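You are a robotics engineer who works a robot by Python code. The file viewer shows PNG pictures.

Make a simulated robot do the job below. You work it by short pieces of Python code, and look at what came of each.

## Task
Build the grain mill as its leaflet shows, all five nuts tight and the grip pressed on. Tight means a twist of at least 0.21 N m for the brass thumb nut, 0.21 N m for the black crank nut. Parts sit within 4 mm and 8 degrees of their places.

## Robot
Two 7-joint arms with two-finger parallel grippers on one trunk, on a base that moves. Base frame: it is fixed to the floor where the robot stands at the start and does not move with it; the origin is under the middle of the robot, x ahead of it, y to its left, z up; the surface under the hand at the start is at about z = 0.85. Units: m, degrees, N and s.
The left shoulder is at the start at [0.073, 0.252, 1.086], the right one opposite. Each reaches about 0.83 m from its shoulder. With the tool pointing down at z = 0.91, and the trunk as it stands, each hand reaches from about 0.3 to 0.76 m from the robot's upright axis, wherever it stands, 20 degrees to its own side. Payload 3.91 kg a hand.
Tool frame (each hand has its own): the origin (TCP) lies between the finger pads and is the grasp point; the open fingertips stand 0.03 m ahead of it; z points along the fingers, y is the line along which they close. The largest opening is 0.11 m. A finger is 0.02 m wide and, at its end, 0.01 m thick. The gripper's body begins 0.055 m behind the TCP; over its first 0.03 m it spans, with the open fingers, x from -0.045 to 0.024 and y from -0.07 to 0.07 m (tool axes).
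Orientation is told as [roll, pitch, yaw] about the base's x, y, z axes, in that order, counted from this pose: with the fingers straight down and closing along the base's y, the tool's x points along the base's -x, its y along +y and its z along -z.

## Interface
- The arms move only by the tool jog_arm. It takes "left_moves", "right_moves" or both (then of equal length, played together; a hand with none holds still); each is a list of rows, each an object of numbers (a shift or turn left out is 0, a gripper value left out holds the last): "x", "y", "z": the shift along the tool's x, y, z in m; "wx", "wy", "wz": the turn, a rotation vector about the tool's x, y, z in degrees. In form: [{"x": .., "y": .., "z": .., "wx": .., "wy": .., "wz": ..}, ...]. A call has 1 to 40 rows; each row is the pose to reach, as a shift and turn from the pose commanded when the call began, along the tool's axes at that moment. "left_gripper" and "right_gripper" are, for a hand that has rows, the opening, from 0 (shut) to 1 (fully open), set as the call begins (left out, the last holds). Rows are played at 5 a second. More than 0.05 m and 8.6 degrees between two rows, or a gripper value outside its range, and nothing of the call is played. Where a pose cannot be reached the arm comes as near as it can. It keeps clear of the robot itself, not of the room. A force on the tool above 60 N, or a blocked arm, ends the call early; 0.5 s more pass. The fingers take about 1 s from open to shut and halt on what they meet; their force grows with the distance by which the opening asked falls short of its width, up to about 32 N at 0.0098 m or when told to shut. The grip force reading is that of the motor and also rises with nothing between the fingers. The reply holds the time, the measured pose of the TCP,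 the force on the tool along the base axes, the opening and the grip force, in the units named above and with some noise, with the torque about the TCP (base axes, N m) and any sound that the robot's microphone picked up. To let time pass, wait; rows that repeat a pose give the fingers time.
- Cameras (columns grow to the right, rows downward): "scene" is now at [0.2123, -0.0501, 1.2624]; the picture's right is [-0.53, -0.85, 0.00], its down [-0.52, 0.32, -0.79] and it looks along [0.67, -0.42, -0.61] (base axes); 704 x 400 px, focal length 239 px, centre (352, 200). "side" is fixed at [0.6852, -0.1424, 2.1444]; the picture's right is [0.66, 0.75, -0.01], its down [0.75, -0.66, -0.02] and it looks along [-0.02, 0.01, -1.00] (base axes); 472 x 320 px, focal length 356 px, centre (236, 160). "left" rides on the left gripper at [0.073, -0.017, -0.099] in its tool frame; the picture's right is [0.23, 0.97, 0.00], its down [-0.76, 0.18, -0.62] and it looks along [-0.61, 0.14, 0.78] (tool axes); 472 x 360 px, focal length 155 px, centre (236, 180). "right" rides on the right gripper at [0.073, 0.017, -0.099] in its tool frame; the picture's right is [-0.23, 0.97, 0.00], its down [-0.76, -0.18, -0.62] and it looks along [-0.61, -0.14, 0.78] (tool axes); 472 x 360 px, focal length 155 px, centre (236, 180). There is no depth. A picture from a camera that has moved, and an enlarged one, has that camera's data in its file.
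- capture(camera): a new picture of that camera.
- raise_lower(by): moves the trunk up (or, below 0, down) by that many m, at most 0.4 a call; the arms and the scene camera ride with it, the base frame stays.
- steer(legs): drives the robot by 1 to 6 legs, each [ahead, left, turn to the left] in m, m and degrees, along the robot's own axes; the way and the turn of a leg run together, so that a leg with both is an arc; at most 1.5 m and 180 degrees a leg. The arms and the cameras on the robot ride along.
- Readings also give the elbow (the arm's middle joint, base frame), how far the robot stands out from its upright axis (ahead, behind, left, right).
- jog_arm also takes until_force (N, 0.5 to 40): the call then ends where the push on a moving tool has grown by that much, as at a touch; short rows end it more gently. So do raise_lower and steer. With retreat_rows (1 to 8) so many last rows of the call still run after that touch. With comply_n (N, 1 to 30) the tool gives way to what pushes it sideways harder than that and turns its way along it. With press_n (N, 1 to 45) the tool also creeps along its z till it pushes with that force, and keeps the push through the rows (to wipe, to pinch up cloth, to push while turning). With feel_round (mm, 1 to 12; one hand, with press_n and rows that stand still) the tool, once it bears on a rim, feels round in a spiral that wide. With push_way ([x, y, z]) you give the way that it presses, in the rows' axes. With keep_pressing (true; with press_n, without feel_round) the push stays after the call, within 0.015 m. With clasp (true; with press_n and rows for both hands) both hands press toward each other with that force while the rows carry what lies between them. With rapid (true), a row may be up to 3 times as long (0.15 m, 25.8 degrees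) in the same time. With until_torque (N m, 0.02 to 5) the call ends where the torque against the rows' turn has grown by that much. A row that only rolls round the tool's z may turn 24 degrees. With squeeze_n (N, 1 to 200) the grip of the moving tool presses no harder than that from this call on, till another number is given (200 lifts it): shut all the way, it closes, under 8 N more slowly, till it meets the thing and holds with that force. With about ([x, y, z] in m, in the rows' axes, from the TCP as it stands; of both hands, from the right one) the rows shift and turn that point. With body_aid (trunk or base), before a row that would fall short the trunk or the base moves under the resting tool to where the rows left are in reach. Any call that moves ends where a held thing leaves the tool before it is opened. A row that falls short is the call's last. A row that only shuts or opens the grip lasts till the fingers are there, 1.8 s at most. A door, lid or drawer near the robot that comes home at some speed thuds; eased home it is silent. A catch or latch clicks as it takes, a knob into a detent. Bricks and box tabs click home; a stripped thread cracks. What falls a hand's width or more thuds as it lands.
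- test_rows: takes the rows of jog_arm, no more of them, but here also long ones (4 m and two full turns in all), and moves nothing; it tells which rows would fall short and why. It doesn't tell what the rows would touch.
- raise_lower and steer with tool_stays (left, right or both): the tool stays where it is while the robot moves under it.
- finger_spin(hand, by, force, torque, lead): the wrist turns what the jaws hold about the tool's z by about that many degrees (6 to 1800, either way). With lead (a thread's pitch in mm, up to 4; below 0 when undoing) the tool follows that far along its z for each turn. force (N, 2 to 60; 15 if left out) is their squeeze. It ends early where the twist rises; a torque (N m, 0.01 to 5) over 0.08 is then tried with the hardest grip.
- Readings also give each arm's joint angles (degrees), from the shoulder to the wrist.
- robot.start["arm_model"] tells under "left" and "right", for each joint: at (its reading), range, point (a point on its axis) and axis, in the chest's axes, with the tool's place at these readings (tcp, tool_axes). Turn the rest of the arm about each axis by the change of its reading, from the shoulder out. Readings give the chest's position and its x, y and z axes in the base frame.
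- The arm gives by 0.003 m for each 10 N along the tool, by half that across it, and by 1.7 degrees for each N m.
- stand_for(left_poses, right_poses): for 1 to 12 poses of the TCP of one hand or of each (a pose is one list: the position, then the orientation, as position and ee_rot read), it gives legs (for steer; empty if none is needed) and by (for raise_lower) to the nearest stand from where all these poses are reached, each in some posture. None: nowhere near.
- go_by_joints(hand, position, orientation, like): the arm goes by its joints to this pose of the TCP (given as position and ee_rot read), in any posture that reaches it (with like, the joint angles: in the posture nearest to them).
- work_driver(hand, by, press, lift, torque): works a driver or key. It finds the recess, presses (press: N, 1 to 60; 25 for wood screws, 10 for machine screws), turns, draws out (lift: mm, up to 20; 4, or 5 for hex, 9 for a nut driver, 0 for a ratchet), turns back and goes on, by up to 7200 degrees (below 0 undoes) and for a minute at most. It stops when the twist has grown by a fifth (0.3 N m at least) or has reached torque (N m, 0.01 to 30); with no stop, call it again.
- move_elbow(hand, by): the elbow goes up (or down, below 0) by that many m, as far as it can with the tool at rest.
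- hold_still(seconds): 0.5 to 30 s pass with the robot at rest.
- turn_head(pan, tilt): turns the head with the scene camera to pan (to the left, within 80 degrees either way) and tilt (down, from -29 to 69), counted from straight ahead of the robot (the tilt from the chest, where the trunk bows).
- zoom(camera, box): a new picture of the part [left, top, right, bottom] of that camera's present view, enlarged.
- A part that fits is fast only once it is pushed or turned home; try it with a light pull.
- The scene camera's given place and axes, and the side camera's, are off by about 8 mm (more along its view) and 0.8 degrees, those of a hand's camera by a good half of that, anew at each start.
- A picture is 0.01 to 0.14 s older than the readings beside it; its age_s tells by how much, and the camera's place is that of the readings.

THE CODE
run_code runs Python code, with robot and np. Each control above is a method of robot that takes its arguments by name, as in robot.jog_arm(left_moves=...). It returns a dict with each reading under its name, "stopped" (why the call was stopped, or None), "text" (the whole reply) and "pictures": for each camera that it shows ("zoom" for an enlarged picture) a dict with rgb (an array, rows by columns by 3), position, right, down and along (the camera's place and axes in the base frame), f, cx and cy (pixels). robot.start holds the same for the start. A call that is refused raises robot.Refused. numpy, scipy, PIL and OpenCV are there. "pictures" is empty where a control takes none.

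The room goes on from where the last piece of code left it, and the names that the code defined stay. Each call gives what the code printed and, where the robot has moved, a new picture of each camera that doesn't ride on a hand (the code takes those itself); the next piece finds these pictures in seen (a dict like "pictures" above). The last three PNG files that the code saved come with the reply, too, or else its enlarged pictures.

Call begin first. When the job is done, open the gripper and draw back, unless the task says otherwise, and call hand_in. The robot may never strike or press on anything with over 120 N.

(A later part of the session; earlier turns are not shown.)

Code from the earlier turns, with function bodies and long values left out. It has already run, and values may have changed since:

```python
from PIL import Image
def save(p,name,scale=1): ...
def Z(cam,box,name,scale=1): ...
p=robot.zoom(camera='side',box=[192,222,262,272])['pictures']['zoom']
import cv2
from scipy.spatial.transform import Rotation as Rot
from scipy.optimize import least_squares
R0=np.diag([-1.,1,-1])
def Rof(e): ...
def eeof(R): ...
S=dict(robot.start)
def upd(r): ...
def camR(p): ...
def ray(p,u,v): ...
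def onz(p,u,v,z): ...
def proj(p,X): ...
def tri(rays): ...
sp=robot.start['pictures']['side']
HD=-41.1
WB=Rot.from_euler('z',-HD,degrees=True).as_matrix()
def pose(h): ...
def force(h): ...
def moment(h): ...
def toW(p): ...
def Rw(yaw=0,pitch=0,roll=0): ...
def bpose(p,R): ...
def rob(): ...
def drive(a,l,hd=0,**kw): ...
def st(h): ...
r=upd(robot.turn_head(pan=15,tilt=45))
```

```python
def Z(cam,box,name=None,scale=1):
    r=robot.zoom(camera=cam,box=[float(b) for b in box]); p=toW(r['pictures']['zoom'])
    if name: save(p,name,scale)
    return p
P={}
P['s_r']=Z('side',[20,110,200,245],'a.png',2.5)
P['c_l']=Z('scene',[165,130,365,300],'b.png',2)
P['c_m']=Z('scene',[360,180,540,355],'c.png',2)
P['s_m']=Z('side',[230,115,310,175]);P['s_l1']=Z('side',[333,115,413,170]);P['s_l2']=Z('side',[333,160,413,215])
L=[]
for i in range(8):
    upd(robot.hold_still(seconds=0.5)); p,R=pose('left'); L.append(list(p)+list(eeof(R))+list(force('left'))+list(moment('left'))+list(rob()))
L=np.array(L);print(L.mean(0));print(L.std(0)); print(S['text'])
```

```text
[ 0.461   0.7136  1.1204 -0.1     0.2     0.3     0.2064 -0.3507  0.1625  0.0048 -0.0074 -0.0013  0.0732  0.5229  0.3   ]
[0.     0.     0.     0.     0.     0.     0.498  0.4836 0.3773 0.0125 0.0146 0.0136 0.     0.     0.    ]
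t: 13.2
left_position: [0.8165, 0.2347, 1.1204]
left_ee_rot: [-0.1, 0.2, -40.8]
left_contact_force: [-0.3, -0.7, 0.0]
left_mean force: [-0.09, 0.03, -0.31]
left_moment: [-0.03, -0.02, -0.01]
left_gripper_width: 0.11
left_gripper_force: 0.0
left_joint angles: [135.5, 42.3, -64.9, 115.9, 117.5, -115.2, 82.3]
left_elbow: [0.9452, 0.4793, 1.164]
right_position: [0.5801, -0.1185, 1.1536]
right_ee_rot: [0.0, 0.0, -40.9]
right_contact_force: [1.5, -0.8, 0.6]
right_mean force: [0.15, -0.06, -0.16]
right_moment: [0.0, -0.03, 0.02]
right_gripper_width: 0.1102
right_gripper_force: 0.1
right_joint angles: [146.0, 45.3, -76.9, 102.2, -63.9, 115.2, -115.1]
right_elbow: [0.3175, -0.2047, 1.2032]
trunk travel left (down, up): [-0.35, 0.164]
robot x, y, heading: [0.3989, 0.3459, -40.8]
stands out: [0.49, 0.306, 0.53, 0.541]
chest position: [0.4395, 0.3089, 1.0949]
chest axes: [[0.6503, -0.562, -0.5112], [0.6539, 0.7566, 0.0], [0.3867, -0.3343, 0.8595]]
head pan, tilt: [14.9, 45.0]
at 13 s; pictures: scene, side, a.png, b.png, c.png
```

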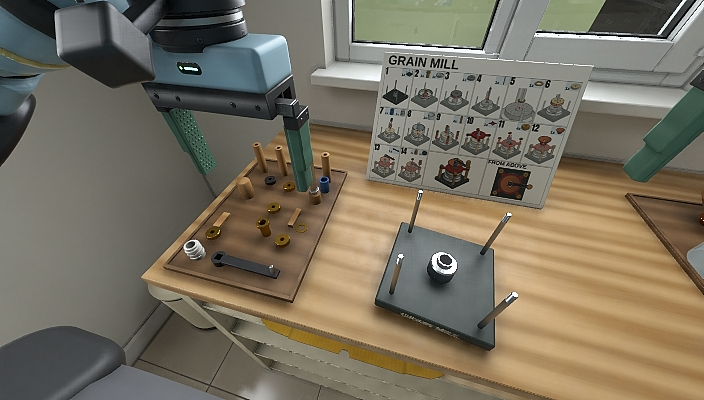

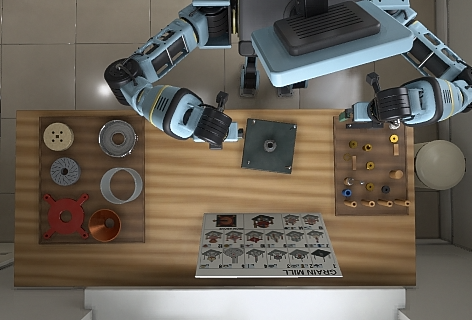

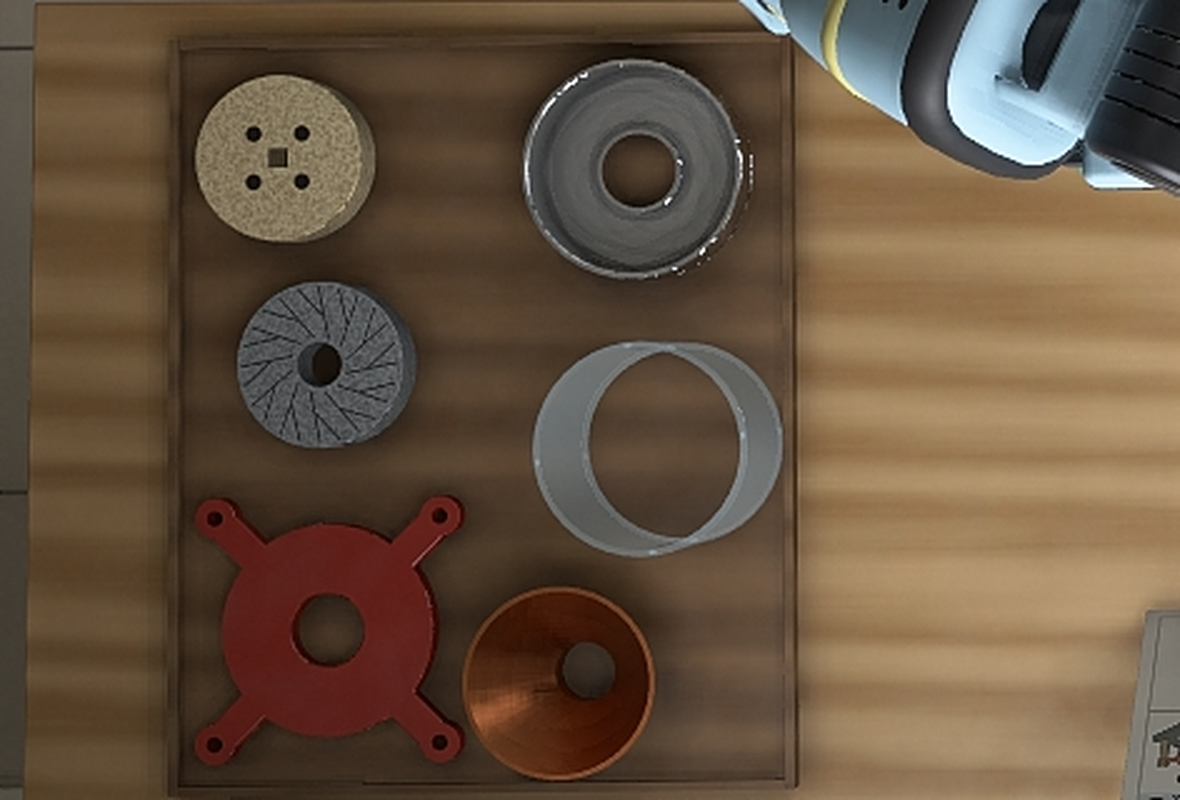

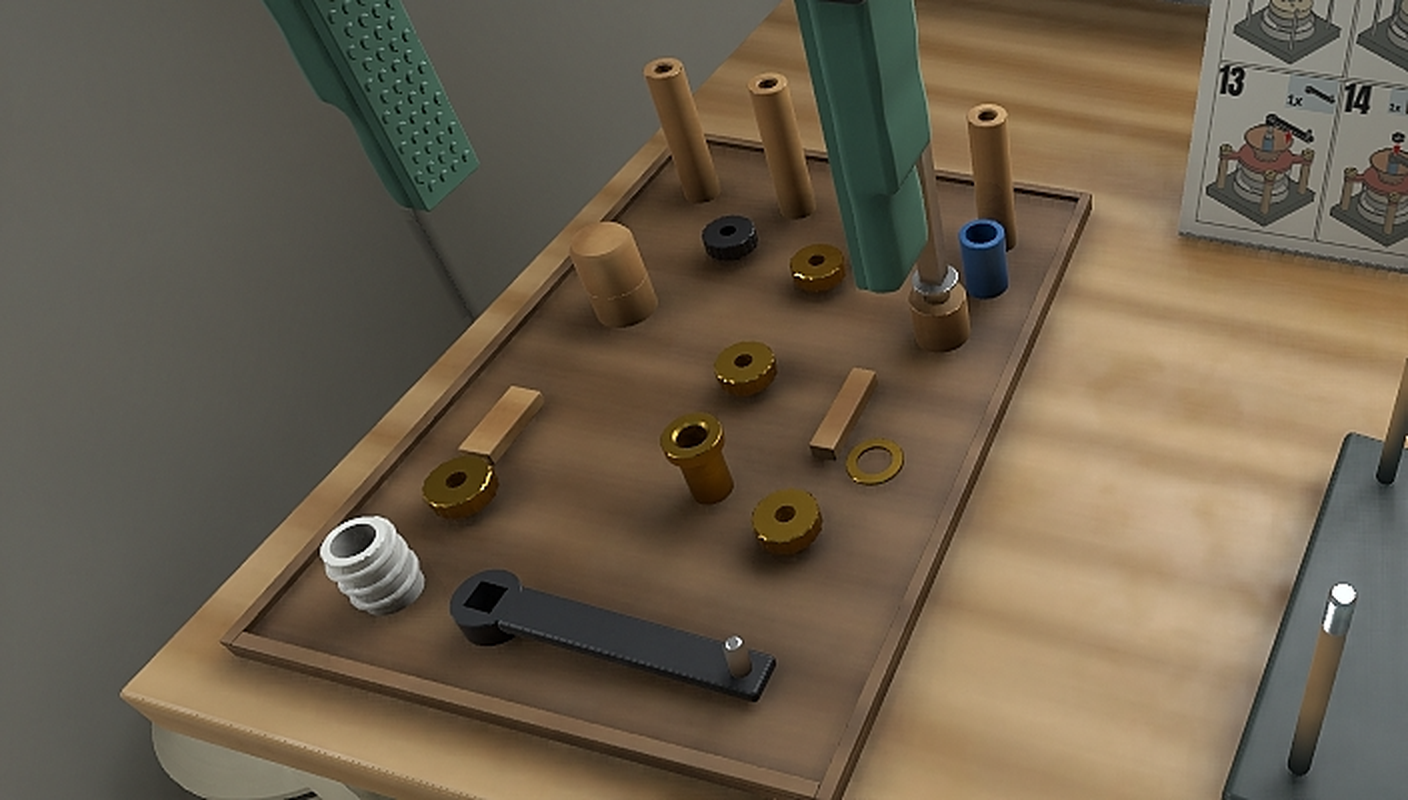

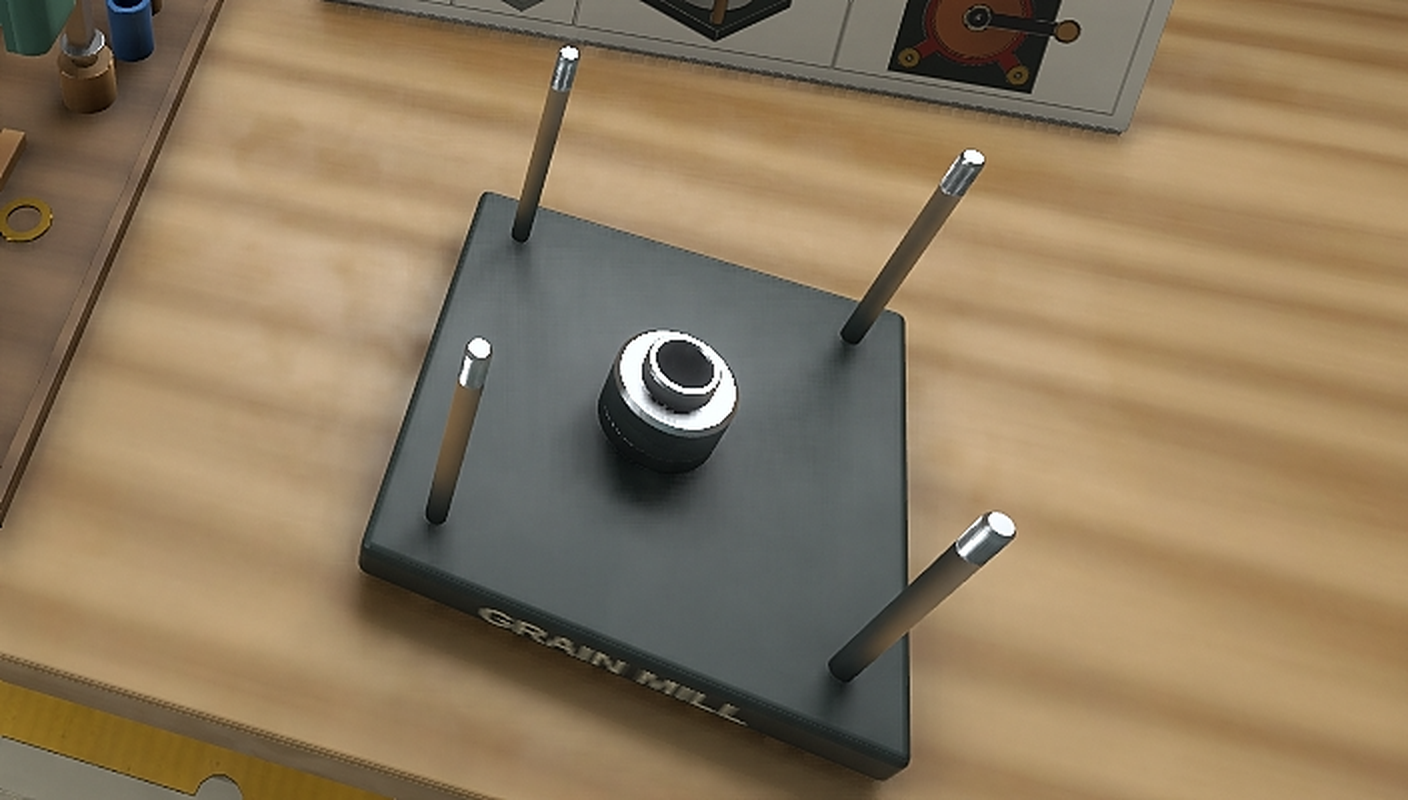

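```python
def relrow(p0,Ra,p,R):
    d=Ra.T@(np.array(p,float)-p0); w=Rot.from_matrix(Ra.T@R).as_rotvec(degrees=True)
    return dict(x=float(d[0]),y=float(d[1]),z=float(d[2]),wx=float(w[0]),wy=float(w[1]),wz=float(w[2]))
def path(p0,Ra,wps,step=0.03,astep=7.,ease=True):
    out=[];pc,Rc=p0,Ra
    for p,R in wps:
        p=np.array(p,float); R=Rc if R is None else R
        w=Rot.from_matrix(Rc.T@R).as_rotvec(); 
        n=max(1,int(np.ceil(max(np.linalg.norm(p-pc)/step,np.degrees(np.linalg.norm(w))/astep))))
        ts=list(np.arange(1,n+1)/n)
        if ease and n>=2: ts=[0.35/n]+[t for t in (np.arange(n)+1)/n*1.0][:-1]+[1-0.35/n,1.0]
        for t in ts: out.append((pc+(p-pc)*t,Rc@Rot.from_rotvec(w*t).as_matrix()))
        pc,Rc=p,R
    return out
def note(r):
    t=r['text']; ks=[l for l in t.split('\n') if not any(l.startswith(x) for x in('t:','left_','right_','trunk travel','robot x','stands out','chest ','head pan'))]
    if ks: print('  >>',' | '.join(ks))
def jog(h,rows,grip=None,**kw):
    a={h+'_moves':rows}
    if grip is not None: a[h+'_gripper']=float(grip)
    r=upd(robot.jog_arm(**a,**kw)); note(r); return r
def move(h,p=None,R=None,step=0.03,astep=7.,grip=None,wps=None,hold=0,ease=True,**kw):
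    p0,Ra=pose(h)
    if wps is None: wps=[(p0 if p is None else p,R)]
    pts=path(p0,Ra,wps,step,astep,ease); pts+= [pts[-1]]*hold
    while pts:
        ch,pts=pts[:40],pts[40:]
        r=jog(h,[relrow(p0,Ra,a,b) for a,b in ch],grip,**kw)
        if r['stopped']: return r
        p0,Ra=pose(h)
    return r
def goto(h,p,R=None,tol=0.0003,**kw):
    if R is None: R=pose(h)[1]
    r=move(h,p,R,**kw)
    for i in range(2):
        q,Q=pose(h); e=np.linalg.norm(q-p); a=np.degrees(Rot.from_matrix(Q.T@R).magnitude())
        if r['stopped'] or (e<tol and a<0.2): break
        if e>0.01 or a>3: print('  !! far off',q-p,a); break
        r=move(h,p,R)
    return r
def test(h,wps):
    p0,Ra=pose(h); r=robot.test_rows(**{h+'_moves':[relrow(p0,Ra,a,b) for a,b in wps]}); return r['text']
def grip(h,w,**kw): return jog(h,[dict(x=0)],grip=min(1,max(0,w/0.11)),**kw)
def cap(cam): return toW(robot.capture(camera=cam)['pictures'][cam])
LC=np.array([0.82,0.435,0.97])
def lookp(T,dist,yaw,pitch,roll=0,spin=0,ox=0.04,oy=0):
    R=Rw(yaw,pitch,roll)@Rot.from_euler('z',spin,degrees=True).as_matrix(); return np.array(T)-R@np.array([ox,oy,dist]),R
CL=[lookp(LC,0.22,-20,-50),lookp(LC,0.22,-40,-55,spin=25),lookp(LC,0.2,0,-40,spin=-25),lookp(LC,0.25,-10,-65),lookp(LC,0.2,-25,-30,spin=30)]
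for w in CL: print(w[0],test('left',[w]))
```

```text
[0.6858 0.4838 1.1421] every row is in reach
[0.687  0.5245 1.1259] every row is in reach
[0.7192 0.4519 1.1465] every row is in reach
[0.6135 0.4714 1.1119] every row is in reach
[0.7481 0.4465 1.1605] left hand would fall short: row 1 (row 1: the arm would meet the robot's body; short by 0.017 m and 3.0 degrees; the last pose is in reach with the trunk moved by 0.05 m; with body_aid the robot looks for a place from which the rows are in reach)
at 13 s; pictures: scene, side
```

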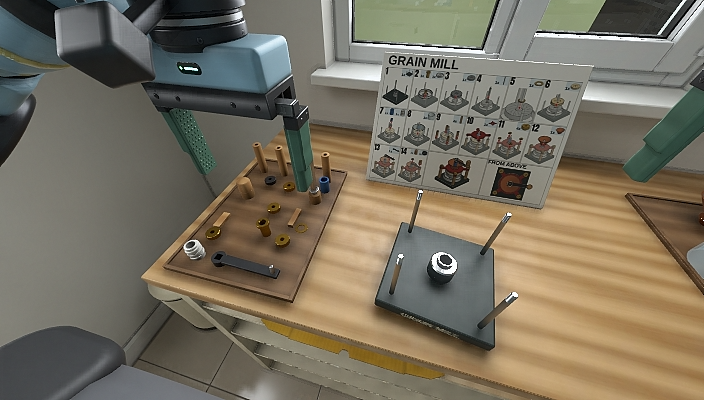

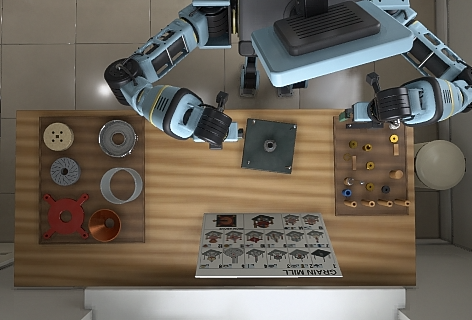

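```python
print(test('right',[([0.42,0.15,1.15],Rw(0))]))
move('right',[0.42,0.15,1.15],Rw(0)); st('right')
LC=np.array([0.85,0.435,0.97])
def aimzoom(cam,X,half,name=None,scale=1):
    p=cap(cam); u,v=proj(p,X); W_,H_=p['rgb'].shape[1],p['rgb'].shape[0]
    hw=half;hh=half*H_/W_
    u=min(max(u,hw),W_-hw);v=min(max(v,hh),H_-hh)
    return Z(cam,[u-hw,v-hh,u+hw,v+hh],name,scale)
w=lookp(LC,0.24,-20,-50)
move('left',*w); st('left')
p=cap('left'); save(p,'a.png',2)
q=aimzoom('left',LC,80,'b.png',2); print({k:v for k,v in q.items() if k!='rgb'},{k:v for k,v in p.items() if k!='rgb'})
```

```text
right hand would fall short: row 1 (row 1: joint 1, 6 at its end (1 is at the shoulder); short by 0.024 m and 0.0 degrees; another posture of the arm reaches the last pose; with body_aid the robot looks for a place from which the rows are in reach)
  >> right hand out of reach, approached as far as the arm can: row 7 (row 7: joint 1, 6 at its end (1 is at the shoulder); short by 0.014 m and 0.0 degrees) | right joints allow a turn about the tool's z of: [300.0, -40.0]
right p [0.4334 0.1737 1.1491] rpy [0.  0.  0.2] F [-0.4 -0.5 -0.3] M [-0.02 -0.01 -0.01] w 0.1102 gf 0.0 j [167.6, 69.0, -96.4, 115.2, -56.9, 115.7, -127.1]
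  >> left joints allow a turn about the tool's z of: [230.0, -150.0]
left p [0.6995 0.489  1.155 ] rpy [  0.1 -49.9 -19.6] F [ 0.  -0.8  0.4] M [-0.03  0.    0.  ] w 0.11 gf 0.0 j [139.3, 12.1, -81.4, 83.8, 66.3, -74.3, 55.9]
{'position': array([0.5786, 0.5147, 1.1625]), 'right': array([ 0.1915,  0.9661, -0.1733]), 'down': array([0.0716, 0.1624, 0.9841]), 'along': array([ 0.9788, -0.2008, -0.0381]), 'f': 458.6, 'cx': 222.7, 'cy': 470.3, 'age_s': 0.032} {'position': array([0.5786, 0.5147, 1.1625]), 'right': array([ 0.1915,  0.9661, -0.1733]), 'down': array([0.0716, 0.1624, 0.9841]), 'along': array([ 0.9788, -0.2008, -0.0381]), 'f': 155.4, 'cx': 236.0, 'cy': 180.0, 'age_s': 0.032}
at 18 s; pictures: scene, side, a.png, b.png
```

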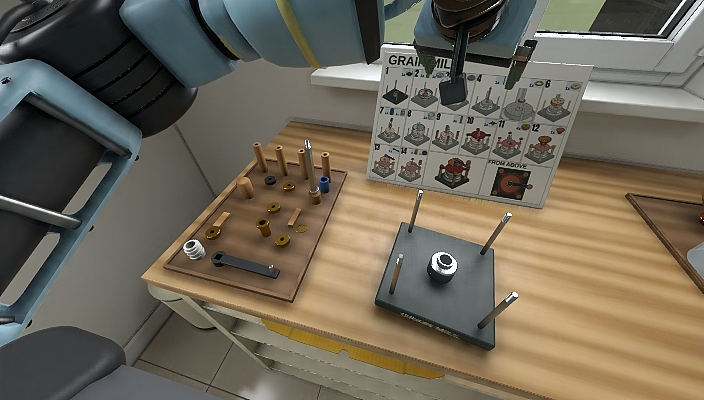

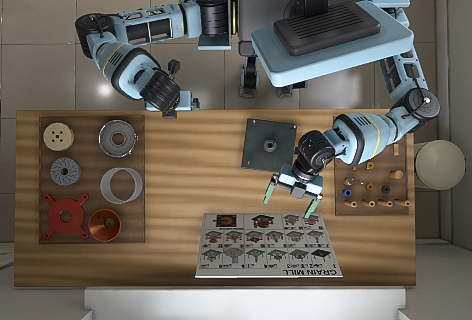

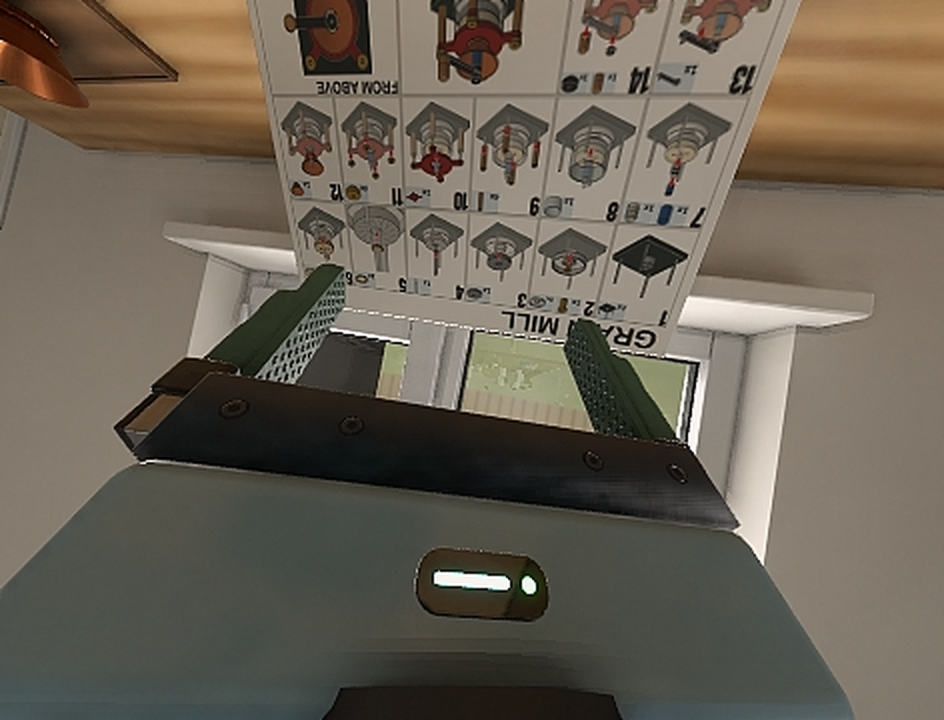

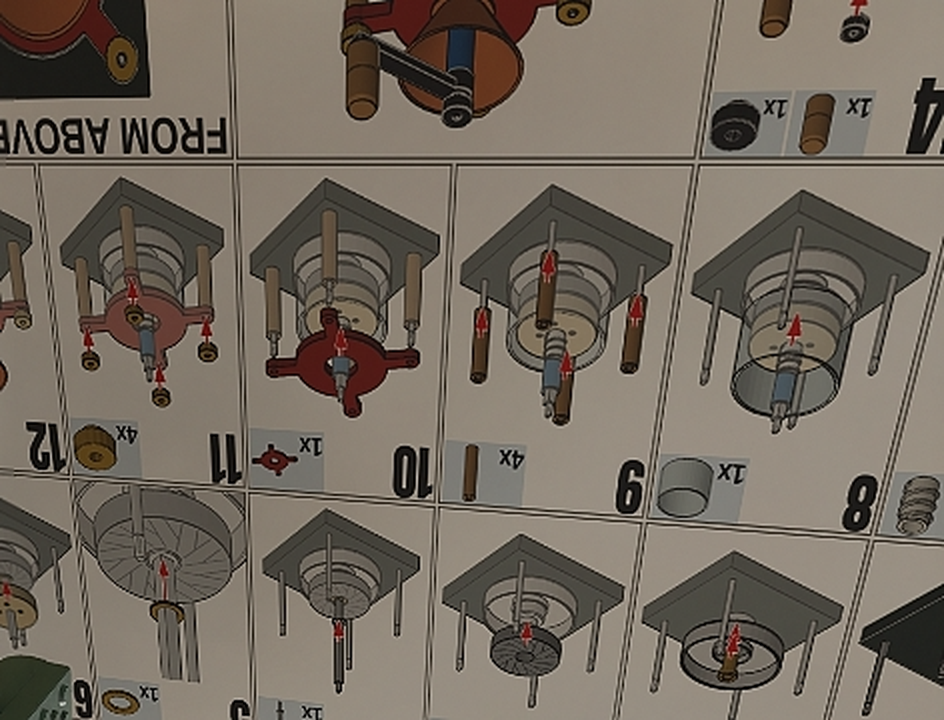

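```python
CAL={'left':[],'right':[]}
def calshot(h):
    robot.hold_still(seconds=0.5)
    upd(robot.hold_still(seconds=0.5))
    q=aimzoom(h,LC,90); q['tcp']=pose(h); CAL[h].append(q)
calshot('left')
cands=[lookp(LC,0.22,-45,-55,spin=35,ox=0),lookp(LC,0.22,-45,-50,spin=-10,ox=0),lookp(LC,0.2,0,-45,spin=-45,ox=0),lookp(LC,0.2,10,-50,spin=0,ox=0),lookp(LC,0.27,-10,-68,ox=0.0),lookp(LC,0.22,-10,-60,spin=50,ox=0),lookp(LC,0.2,-20,-30,spin=0,ox=-0.06),lookp(LC,0.17,-15,-55,spin=-70,ox=0.0)]
for w in cands:
    t=test('left',[w]); print(w[0],t[:100])
    if t.startswith('every'):
        move('left',*w); st('left'); calshot('left')
ims=[q['rgb'] for q in CAL['left']]
while len(ims)%3: ims.append(ims[0]*0)
Image.fromarray(np.vstack([np.hstack(ims[i:i+3]) for i in range(0,len(ims),3)])).save('a.png')
```

```text
[0.7226 0.5624 1.0962] every row is in reach
  >> left joints allow a turn about the tool's z of: [150.0, -190.0]
left p [0.724  0.5614 1.0961] rpy [ 39.  -42.1 -95.7] F [ 0.8 -0.2 -0.1] M [ 0.03 -0.   -0.03] w 0.11 gf 0.1 j [130.3, 30.4, -82.9, 90.0, 81.7, -49.2, -14.8]
[0.7308 0.5542 1.1114] every row is in reach
  >> left joints allow a turn about the tool's z of: [190.0, -150.0]
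left p [0.7316 0.5537 1.1107] rpy [-11.4 -48.9 -29.9] F [-0.4 -0.  -0.1] M [ 0.01  0.02 -0.01] w 0.11 gf 0.2 j [130.4, 25.7, -80.0, 83.3, 84.5, -56.9, 26.3]
[0.7086 0.435  1.1114] every row is in reach
  >> left joints allow a turn about the tool's z of: [290.0, -60.0]
left p [0.7086 0.4349 1.11  ] rpy [-34.9 -30.4  54.4] F [ 0.2 -0.2  0.4] M [0.02 0.01 0.03] w 0.11 gf 0.0 j [135.6, -5.3, -84.4, 66.5, 59.8, -85.6, 116.0]
[0.6991 0.4084 1.0986] left hand would fall short: row 1 (row 1: the arm would meet the robot's body; short by 0.013 m and 
[0.6035 0.4785 1.0711] every row is in reach
  >> left joints allow a turn about the tool's z of: [300.0, -140.0]
left p [0.6041 0.4775 1.0723] rpy [ -0.5 -68.2  -9.7] F [ 0.2 -0.5  0.9] M [ 0.01 -0.04  0.01] w 0.11 gf 0.0 j [142.7, 10.4, -101.5, 115.1, 38.7, -84.0, 104.4]
[0.6624 0.4681 1.08  ] every row is in reach
  >> left joints allow a turn about the tool's z of: [100.0, -190.0]
left p [0.6622 0.4695 1.0797] rpy [ 52.6 -33.8 -76.8] F [-1.1 -0.2 -0.5] M [ 0.01 -0.    0.  ] w 0.11 gf 0.1 j [151.5, 6.5, -110.5, 99.8, 55.2, -65.7, 48.8]
[0.7072 0.487  1.1132] every row is in reach
  >> left joints allow a turn about the tool's z of: [210.0, -130.0]
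left p [0.7076 0.4849 1.1124] rpy [  0.4 -30.4 -20.5] F [ 0.1 -0.2  0.2] M [-0.02 -0.01 -0.01] w 0.11 gf 0.0 j [145.1, 4.7, -96.5, 66.9, 93.9, -73.4, 43.3]
[0.7155 0.471  1.0675] every row is in reach
  >> left joints allow a turn about the tool's z of: [230.0, -80.0]
left p [0.7154 0.472  1.0668] rpy [-53.6 -16.4  63.1] F [-0.8 -0.3 -0.2] M [-0.01 -0.01  0.01] w 0.11 gf 0.0 j [138.7, 9.5, -100.7, 88.0, 55.0, -62.0, 147.7]
at 44 s; pictures: scene, side, a.png
```

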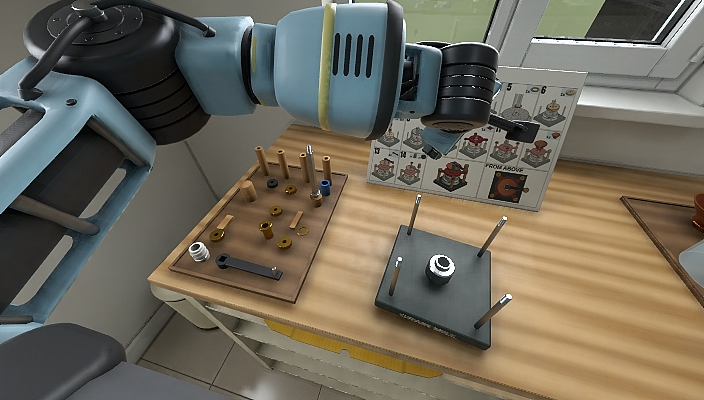

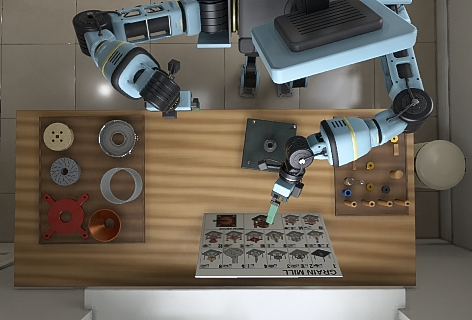

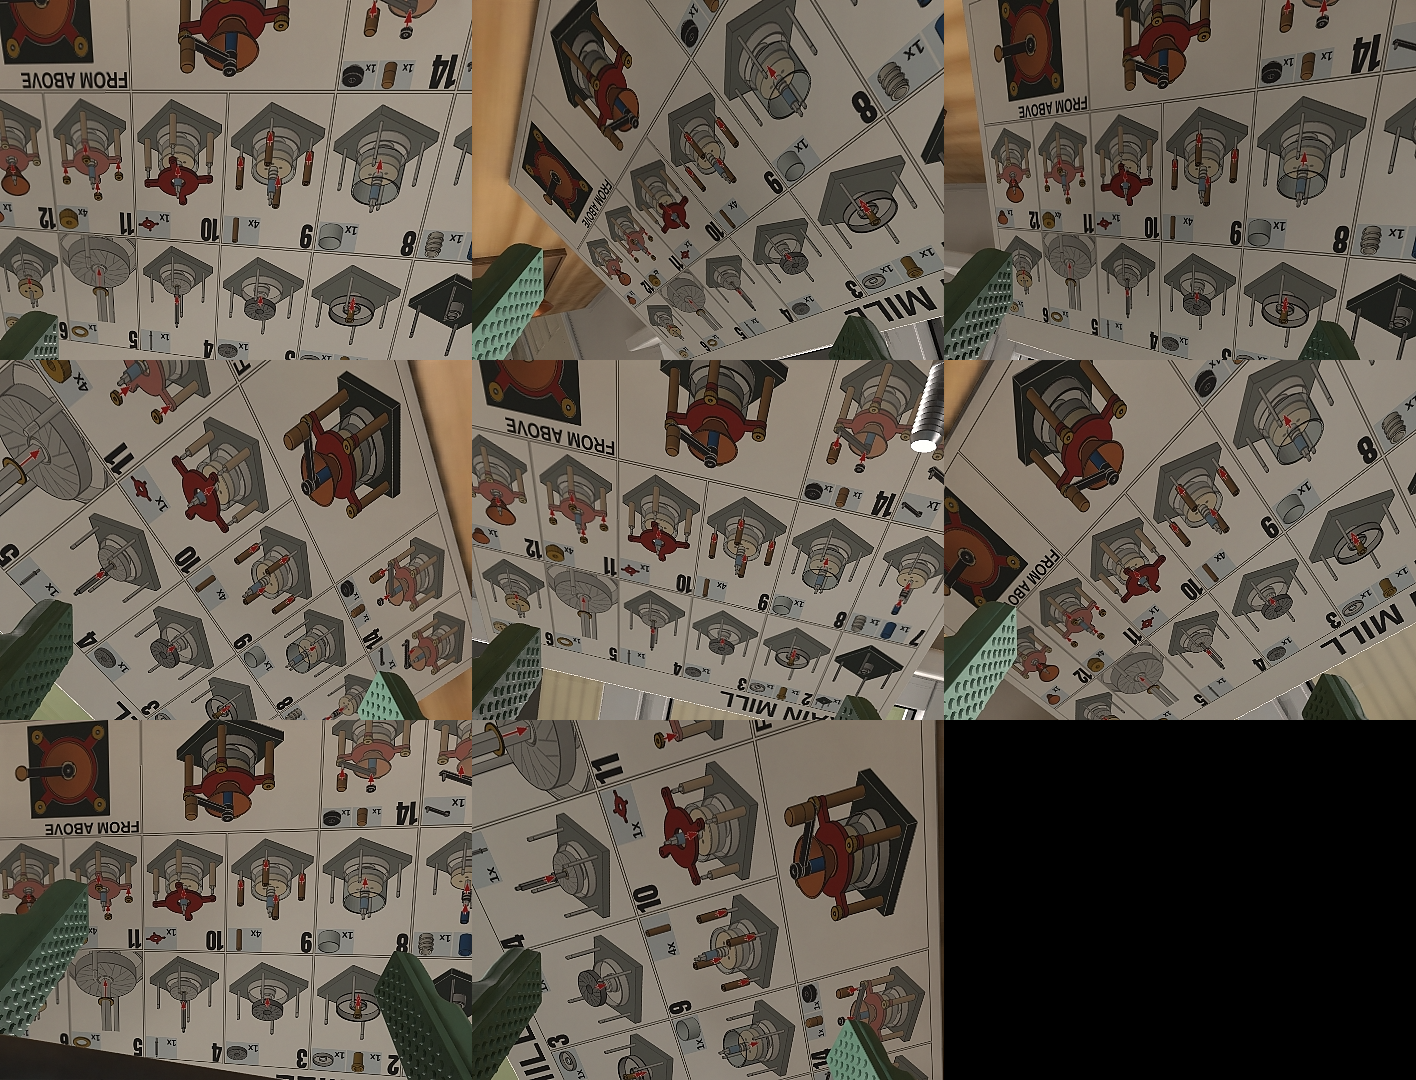

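```python
move('left',[0.60,0.66,1.15],Rw(0,-10)); st('left')
def corr(p,d):
    q=dict(p); Rc=camR(p); q['position']=np.array(p['position'])+Rc@d[:3]; Rn=Rc@Rot.from_rotvec(d[3:6]).as_matrix()
    q['right'],q['down'],q['along']=Rn[:,0],Rn[:,1],Rn[:,2]; return q
def plane(x):
    n=np.array([-np.cos(x[1])*np.cos(x[2]),-np.cos(x[1])*np.sin(x[2]),np.sin(x[1])]); e1=np.cross([0,0,1],n);e1/=np.linalg.norm(e1);e2=np.cross(n,e1)
    return LC+n*x[0],n,e1,e2
def toplane(p,uv,pl):
    c,n,e1,e2=pl; d=np.c_[(uv[:,0]-p['cx'])/p['f'],(uv[:,1]-p['cy'])/p['f'],np.ones(len(uv))]@camR(p).T
    o=np.array(p['position']); X=o+d*(((c-o)@n)/(d@n))[:,None]; return np.c_[(X-c)@e1,(X-c)@e2]
RES=0.0005;NX,NY=840,600
def rect(p,pl):
    c,n,e1,e2=pl; gx,gy=np.meshgrid((np.arange(NX)-NX/2)*RES,-(np.arange(NY)-NY/2)*RES)
    uv=proj(p,c+gx[...,None]*e1+gy[...,None]*e2).astype(np.float32)-0.5
    g=cv2.cvtColor(p['rgb'],cv2.COLOR_RGB2GRAY)
    return cv2.remap(g,uv[...,0],uv[...,1],cv2.INTER_CUBIC),uv+0.5
def matches(views,pl):
    sift=cv2.SIFT_create(); F=[]
    for p in views:
        im,uv=rect(p,pl); H_,W_=p['rgb'].shape[:2]
        m=((uv[...,0]>6)&(uv[...,0]<W_-6)&(uv[...,1]>6)&(uv[...,1]<H_-6)).astype(np.uint8)
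        k,d=sift.detectAndCompute(im,m); xy=np.array([a.pt for a in k],np.float32)
        px=np.stack([cv2.remap(uv[...,j],xy[:,0][None],xy[:,1][None],cv2.INTER_LINEAR)[0] for j in(0,1)],-1)
        F.append((xy,d,px))
    M=[]
    for i in range(len(views)):
        for j in range(i+1,len(views)):
            mm=[a for a,b in cv2.BFMatcher().knnMatch(F[i][1],F[j][1],k=2) if a.distance<0.7*b.distance]
            if len(mm)<12: continue
            a=np.array([m.queryIdx for m in mm]);b=np.array([m.trainIdx for m in mm])
            H_,inl=cv2.findHomography(F[i][0][a],F[j][0][b],cv2.RANSAC,1.5); 
            if H_ is None: continue
            inl=inl[:,0]>0
            if inl.sum()>=15: M.append((i,j,F[i][2][a[inl]].astype(float),F[j][2][b[inl]].astype(float)))
    return M
def calib(views,x0):
    x=x0.copy()
    for it in range(2):
        M=matches([corr(v,x[:6]) for v in views],plane(x[6:]))
        def res(x):
            pl=plane(x[6:]);V=[corr(v,x[:6]) for v in views]
            return np.concatenate([(toplane(V[i],a,pl)-toplane(V[j],b,pl)).ravel() for i,j,a,b in M])*1000
        s=least_squares(res,x,loss='soft_l1',f_scale=0.3,x_scale=0.001); x=s.x
        print(len(M),len(s.fun),'rms mm',np.sqrt((s.fun**2).mean()),x[:3]*1000,np.degrees(x[3:6]),x[6:])
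    pl=plane(x[6:]);V=[corr(v,x[:6]) for v in views]
    for k in range(len(views)):
        e=np.vstack([(toplane(V[i],a,pl)-toplane(V[j],b,pl))*(1 if i==k else -1) for i,j,a,b in M if k in(i,j)]); print(k,len(e),e.mean(0)*1000,e.std(0)*1000)
    return x
xl=calib(CAL['left'],np.array([0,0,0,0,0,0,0,0.57,0]))
```

```text
>> left joints allow a turn about the tool's z of: [230.0, -120.0]
left p [0.5975 0.661  1.1515] rpy [-0.3 -9.6  0.2] F [-0.1 -0.2 -0.1] M [ 0.    0.   -0.02] w 0.11 gf 0.0 j [152.7, 28.8, -93.3, 88.5, 110.0, -97.8, 60.5]
28 18482 rms mm 0.5295817692608111 [ 2.8656  2.72   -1.363 ] [ 0.312  -0.0006  0.3325] [ 0.0152  0.5212 -0.0036]
28 17926 rms mm 0.5311506684107279 [ 2.9819  2.7138 -1.4018] [ 0.3103 -0.0189  0.3213] [ 0.0152  0.5211 -0.0038]
0 2374 [ 0.1953 -0.1971] [0.454  0.3824]
1 2279 [-0.3738 -0.1102] [0.5163 0.3991]
2 2324 [0.4639 0.6443] [0.5601 0.3621]
3 1727 [-0.2265  0.1595] [0.3488 0.3494]
4 2707 [-0.5175  0.1071] [0.4493 0.4449]
5 2533 [ 0.2512 -0.2385] [0.428  0.3665]
6 2287 [-0.1059 -0.0329] [0.4548 0.3614]
7 1695 [ 0.4177 -0.3919] [0.3535 0.354 ]
at 47 s; pictures: scene, side
```

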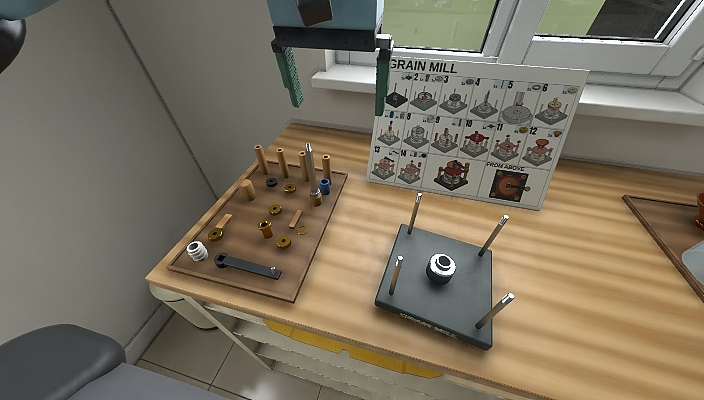

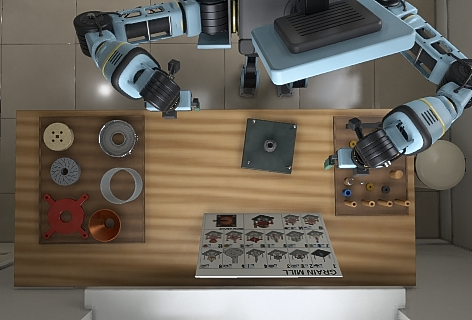

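```python
views=CAL['left']; M=matches([corr(v,xl[:6]) for v in views],plane(xl[6:]))
def toplane2(p,uv,pl,k):
    c,n,e1,e2=pl; xy=np.c_[(uv[:,0]-p['cx'])/p['f'],(uv[:,1]-p['cy'])/p['f']]; r2=(xy**2).sum(1,keepdims=True)
    xy=xy*(1+k[0]+k[1]*r2+k[2]*r2*r2)+k[3:5]
    d=np.c_[xy,np.ones(len(uv))]@camR(p).T
    o=np.array(p['position']); X=o+d*(((c-o)@n)/(d@n))[:,None]; return np.c_[(X-c)@e1,(X-c)@e2]
for mask in ([1,0,0,0,0],[0,1,0,0,0],[1,1,0,0,0],[1,1,1,0,0],[1,1,1,1,1]):
    mask=np.array(mask)
    def res(x):
        pl=plane(x[6:9]);V=[corr(v,x[:6]) for v in views];k=x[9:]*mask
        return np.concatenate([(toplane2(V[i],a,pl,k)-toplane2(V[j],b,pl,k)).ravel() for i,j,a,b in M])*1000
    s=least_squares(res,np.r_[xl,np.zeros(5)],loss='soft_l1',f_scale=0.3,x_scale=0.001);x=s.x
    print(mask,np.sqrt((s.fun**2).mean()),x[:3]*1000,np.degrees(x[3:6]),x[6:9],x[9:]*mask)
# free poses
def res(x):
    pl=plane(xl[6:9]);V=[corr(corr(v,xl[:6]),x[6*i:6*i+6]) for i,v in enumerate(views)];k=np.r_[x[-2:],0,0,0]
    return np.r_[np.concatenate([(toplane2(V[i],a,pl,k)-toplane2(V[j],b,pl,k)).ravel() for i,j,a,b in M])*1000,x[:-2]*1000]
s=least_squares(res,np.zeros(50),x_scale=0.001);print(np.sqrt((s.fun**2).mean()),s.x[-2:]);d=s.x[:-2].reshape(-1,6);print(np.c_[d[:,:3]*1000,np.degrees(d[:,3:])])
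```

```text
[1 0 0 0 0] 0.5277991421605253 [ 2.9088  2.7691 -1.4943] [ 0.3205 -0.004   0.3181] [ 0.0152  0.5213 -0.0038] [-0.0005  0.      0.      0.      0.    ]
[0 1 0 0 0] 0.5279093777851693 [ 2.9121  2.7247 -1.3604] [ 0.3122 -0.0042  0.3173] [ 0.0152  0.5213 -0.0038] [0.     0.0002 0.     0.     0.    ]
[1 1 0 0 0] 0.5277966585896845 [ 2.9046  2.7956 -1.5663] [ 0.3249 -0.0032  0.3182] [ 0.0152  0.5213 -0.0038] [-0.0007 -0.0002  0.      0.      0.    ]
[1 1 1 0 0] 0.5259259279412284 [ 2.9339  2.7805 -1.3641] [ 0.3235 -0.0074  0.3127] [ 0.0152  0.5208 -0.0039] [-0.0013  0.0063 -0.006   0.      0.    ]
[1 1 1 1 1] 0.5183429067483987 [ 3.0778  2.7054 -0.8443] [0.5413 0.2237 0.3433] [ 0.0152  0.5201 -0.0055] [-0.0006  0.004  -0.006  -0.0048  0.0039]
0.18157285545085833 [-0.0033 -0.0015]
[[ 0.2456 -0.3089  0.4346 -0.0095  0.0232 -0.0439]
 [ 1.2655  0.0928  0.3905  0.0342 -0.1173 -0.1531]
 [ 0.4339 -0.5189  1.0942  0.0968 -0.0069 -0.0526]
 [ 0.015  -0.8536 -0.0544 -0.1065 -0.0293 -0.0791]
 [ 0.4938 -0.5881 -0.7004 -0.0896 -0.0762 -0.1039]
 [ 0.8885 -0.4908 -0.0676 -0.0524 -0.0076 -0.0592]
 [-0.5158 -0.2498  0.0705 -0.0821  0.0643  0.0687]
 [-0.617   0.1629 -0.5118 -0.0808 -0.0207  0.038 ]]
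at 47 s; pictures: none, as the robot has not moved
```

```python
move('left',[0.52,0.80,1.15],Rw(0)); st('left')
cands=[lookp(LC,0.24,20,-50,ox=0.02),lookp(LC,0.22,45,-55,spin=-35,ox=0),lookp(LC,0.22,45,-50,spin=10,ox=0),lookp(LC,0.2,10,-45,spin=45,ox=0),lookp(LC,0.2,0,-50,spin=0,ox=0),lookp(LC,0.24,15,-55,ox=0.0),lookp(LC,0.22,10,-55,spin=-55,ox=0),lookp(LC,0.2,20,-30,spin=0,ox=-0.06),lookp(LC,0.18,15,-50,spin=70,ox=0.0),lookp(LC,0.2,30,-35,spin=-40,ox=-0.02)]
for w in cands:
    t=test('right',[w]); print(w[0],t[:100])
    if t.startswith('every'):
        move('right',*w); st('right'); calshot('right')
move('right',[0.52,0.2,1.15],Rw(0)); st('right')
xr=calib(CAL['right'],np.r_[np.zeros(6),xl[6:]])
```

```text
>> left joints allow a turn about the tool's z of: [230.0, -120.0]
left p [0.5177 0.7974 1.1513] rpy [ 0.3 -0.2 -0.2] F [0.4 0.1 0.9] M [0. 0. 0.] w 0.11 gf 0.1 j [155.8, 51.1, -92.8, 102.3, 117.8, -109.1, 55.0]
[0.6893 0.3765 1.1396] every row is in reach
  >> right joints allow a turn about the tool's z of: [350.0, -40.0]
right p [0.6898 0.3763 1.1394] rpy [  0.2 -50.2  19.8] F [-0.7  0.3  1.2] M [ 0.01 -0.    0.  ] w 0.1102 gf 0.0 j [140.6, 42.3, -87.9, 103.7, -107.0, 65.6, -131.6]
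[0.7226 0.3076 1.0962] right hand would fall short: row 1 (row 1: joint 7 at its end (1 is at the shoulder); short by 0.042
[0.7308 0.3158 1.1114] every row is in reach
  >> right hand out of reach, approached as far as the arm can: row 5 (row 5: joint 7 at its end (1 is at the shoulder); short by 0.005 m and 1.0 degrees) | right joints allow a turn about the tool's z of: [350.0, 0.0]
right p [0.7294 0.3153 1.1137] rpy [ 11.2 -48.9  28.9] F [-0.8 -0.   0.2] M [-0.03  0.02 -0.02] w 0.1102 gf 0.3 j [130.5, 48.1, -80.0, 88.1, -82.1, 57.8, -172.3]
[0.7107 0.4104 1.1114] every row is in reach
  >> right joints allow a turn about the tool's z of: [280.0, -100.0]
right p [0.7103 0.4129 1.1111] rpy [ 35.3 -30.2 -44.6] F [0.  0.6 0.2] M [ 0.01 -0.02  0.01] w 0.1102 gf 0.1 j [137.2, 31.5, -86.9, 96.2, -111.9, 75.1, -76.7]
[0.6968 0.435  1.0986] every row is in reach
  >> right joints allow a turn about the tool's z of: [310.0, -80.0]
right p [0.6967 0.4342 1.0992] rpy [  0.6 -49.7  -0.5] F [-0.2 -0.1 -0.2] M [0.02 0.01 0.02] w 0.1102 gf 0.1 j [141.7, 27.0, -95.0, 100.7, -118.6, 78.1, -101.6]
[0.6601 0.3841 1.1077] every row is in reach
  >> right joints allow a turn about the tool's z of: [340.0, -70.0]
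right p [0.6606 0.3838 1.1077] rpy [ -0.5 -55.3  15.5] F [-0.6  0.4 -0.5] M [ 0.01 -0.    0.  ] w 0.1102 gf 0.0 j [142.1, 44.3, -94.4, 116.0, -120.5, 65.3, -113.2]
[0.6725 0.4037 1.0962] every row is in reach
  >> right joints allow a turn about the tool's z of: [360.0, -20.0]
right p [0.6725 0.4034 1.0967] rpy [-49.5 -28.3  78.2] F [0.  0.1 0.1] M [ 0.    0.01 -0.01] w 0.1102 gf 0.2 j [148.5, 37.5, -104.4, 113.1, -121.6, 63.9, -157.2]
[0.7072 0.383  1.1132] every row is in reach
  >> right joints allow a turn about the tool's z of: [320.0, -20.0]
right p [0.7078 0.385  1.1118] rpy [  0.  -29.7  20.2] F [ 0.   0.  -0.1] M [-0.01  0.04  0.01] w 0.1102 gf 0.0 j [144.2, 31.4, -94.7, 84.7, -87.0, 75.1, -145.0]
[0.7168 0.3993 1.0857] every row is in reach
  >> right joints allow a turn about the tool's z of: [270.0, -130.0]
right p [0.7175 0.3981 1.0853] rpy [ 48.  -15.2 -61.7] F [-0.4  0.9 -0.4] M [-0.02  0.01 -0.03] w 0.1102 gf 0.0 j [139.5, 36.7, -95.9, 100.9, -114.6, 62.0, -51.4]
[0.7462 0.3602 1.125 ] right hand would fall short: row 1 (row 1: joint 7 at its end (1 is at the shoulder); short by 0.014
  >> right joints allow a turn about the tool's z of: [300.0, -40.0]
right p [0.5199 0.1996 1.1503] rpy [0.5 0.  0. ] F [ 0.2  1.  -0.6] M [-0.01 -0.01  0.01] w 0.1102 gf 0.1 j [152.8, 57.8, -89.8, 101.5, -65.6, 112.9, -130.9]
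28 27966 rms mm 0.47243990552899634 [-0.356   2.2849 -8.3801] [-0.414   0.2074  0.3005] [0.0165 0.5257 0.0053]
28 27870 rms mm 0.4718621261929543 [-0.3157  2.2666 -8.4371] [-0.4211  0.2008  0.2999] [0.0165 0.5257 0.0051]
0 3917 [ 0.452  -0.2961] [0.3043 0.3623]
1 3485 [-0.0867 -0.2282] [0.3765 0.4165]
2 3130 [-0.0242 -0.0132] [0.3297 0.4108]
3 3525 [-0.3201  0.6612] [0.3405 0.3474]
4 3947 [ 0.0135 -0.1134] [0.3908 0.4287]
5 3451 [-0.3535  0.0931] [0.3452 0.3811]
6 3571 [ 0.3007 -0.1685] [0.3537 0.4904]
7 2844 [-0.0603  0.1383] [0.3984 0.4098]
at 78 s; pictures: scene, side, 135_zoom.png, 141_zoom.png, 147_zoom.png
```

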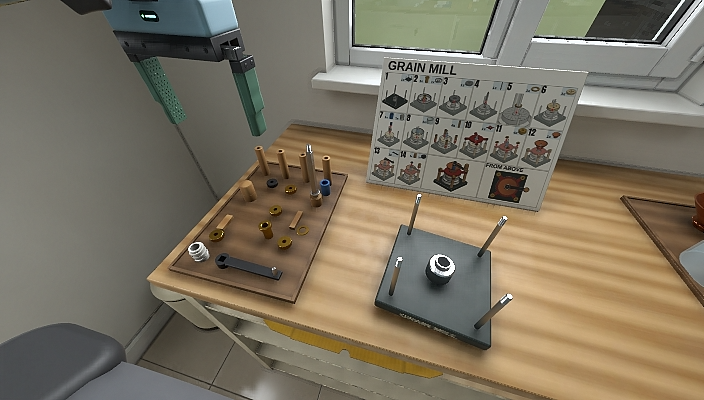

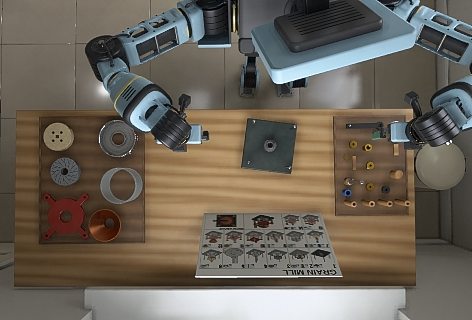

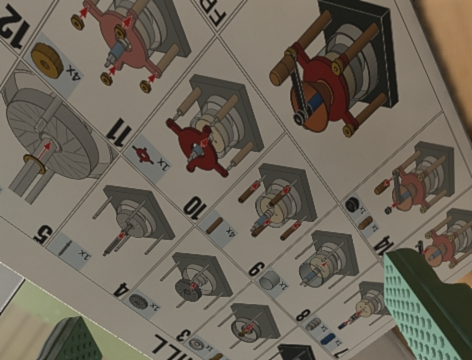

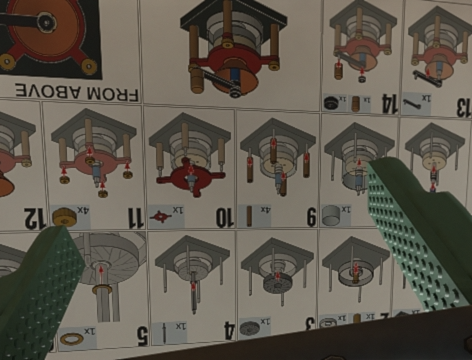

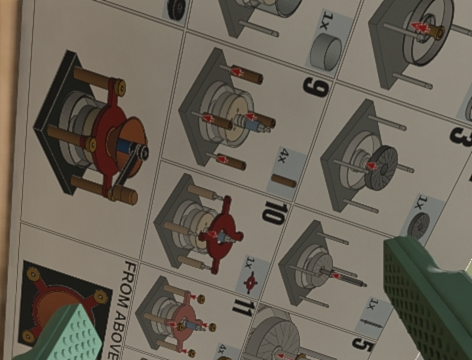

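```python
from PIL import ImageDraw
HE={'left':xl[:6].copy(),'right':xr[:6].copy(),'scene':np.zeros(6),'side':np.zeros(6)}
def cap(cam):
    p=corr(toW(robot.capture(camera=cam)['pictures'][cam]),HE[cam]); p['cam']=cam
    if cam in('left','right'): p['tcp']=pose(cam)
    return p
def Z(cam,box,name=None,scale=1):
    r=robot.zoom(camera=cam,box=[float(b) for b in box]); p=corr(toW(r['pictures']['zoom']),HE[cam]); p['cam']=cam
    if cam in('left','right'): p['tcp']=pose(cam)
    if name: save(p,name,scale)
    return p
def draw(p,name=None,scale=2,pts=(),lines=(),grid=0,gamma=1.0):
    rgb=p['rgb'] if gamma==1 else (255*(p['rgb']/255.)**gamma).astype(np.uint8)
    im=Image.fromarray(rgb); im=im.resize((int(im.width*scale),int(im.height*scale)),Image.LANCZOS); d=ImageDraw.Draw(im)
    cols=['red','lime','cyan','yellow','magenta','orange']
    for i,X in enumerate(pts):
        u,v=proj(p,X)*scale; d.line([u-5,v,u+5,v],fill='red');d.line([u,v-5,u,v+5],fill='red')
    for i,L in enumerate(lines):
        uv=proj(p,np.array(L))*scale
        if len(uv)>20:
            for u,v in uv: d.ellipse([u-.8,v-.8,u+.8,v+.8],fill=cols[i%6])
        else: d.line([tuple(a) for a in uv],fill=cols[i%6])
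    if name: im.save(name)
    return im
def fingerlines(h):
    p,R=pose(h);w=S[h+'_gripper_width']/2
    return [[p+R@np.array(a) for a in[(0.01,s*w,-0.01),(0.01,s*w,0.03),(-0.01,s*w,0.03),(-0.01,s*w,-0.01)]] for s in(1,-1)]
for h,n in(('left','a.png'),('right','b.png')):
    grip(h,0.03); upd(robot.hold_still(seconds=0.5)); st(h)
    p,R=pose(h); q=aimzoom(h,p+R@[0,0,0.02],45); draw(q,n,2.5,lines=fingerlines(h),gamma=0.7)
    print(R.T@(q['position']-p))
```

```text
>> left joints allow a turn about the tool's z of: [230.0, -120.0]
left p [0.5181 0.799  1.1515] rpy [ 0.4 -0.1 -0. ] F [-0.3  0.7 -0.6] M [ 0.02  0.01 -0.01] w 0.0299 gf 0.0 j [155.3, 51.2, -93.1, 102.6, 117.5, -108.8, 55.0]
[ 0.0712 -0.0149 -0.1034]
  >> right joints allow a turn about the tool's z of: [300.0, -40.0]
right p [0.5202 0.1999 1.1502] rpy [0.5 0.  0. ] F [-0.6 -0.   0.3] M [ 0.    0.04 -0.01] w 0.0306 gf 0.1 j [152.8, 57.7, -89.8, 101.5, -65.7, 112.9, -130.9]
[ 0.0774  0.0161 -0.107 ]
at 81 s; pictures: scene, side, a.png, b.png
```

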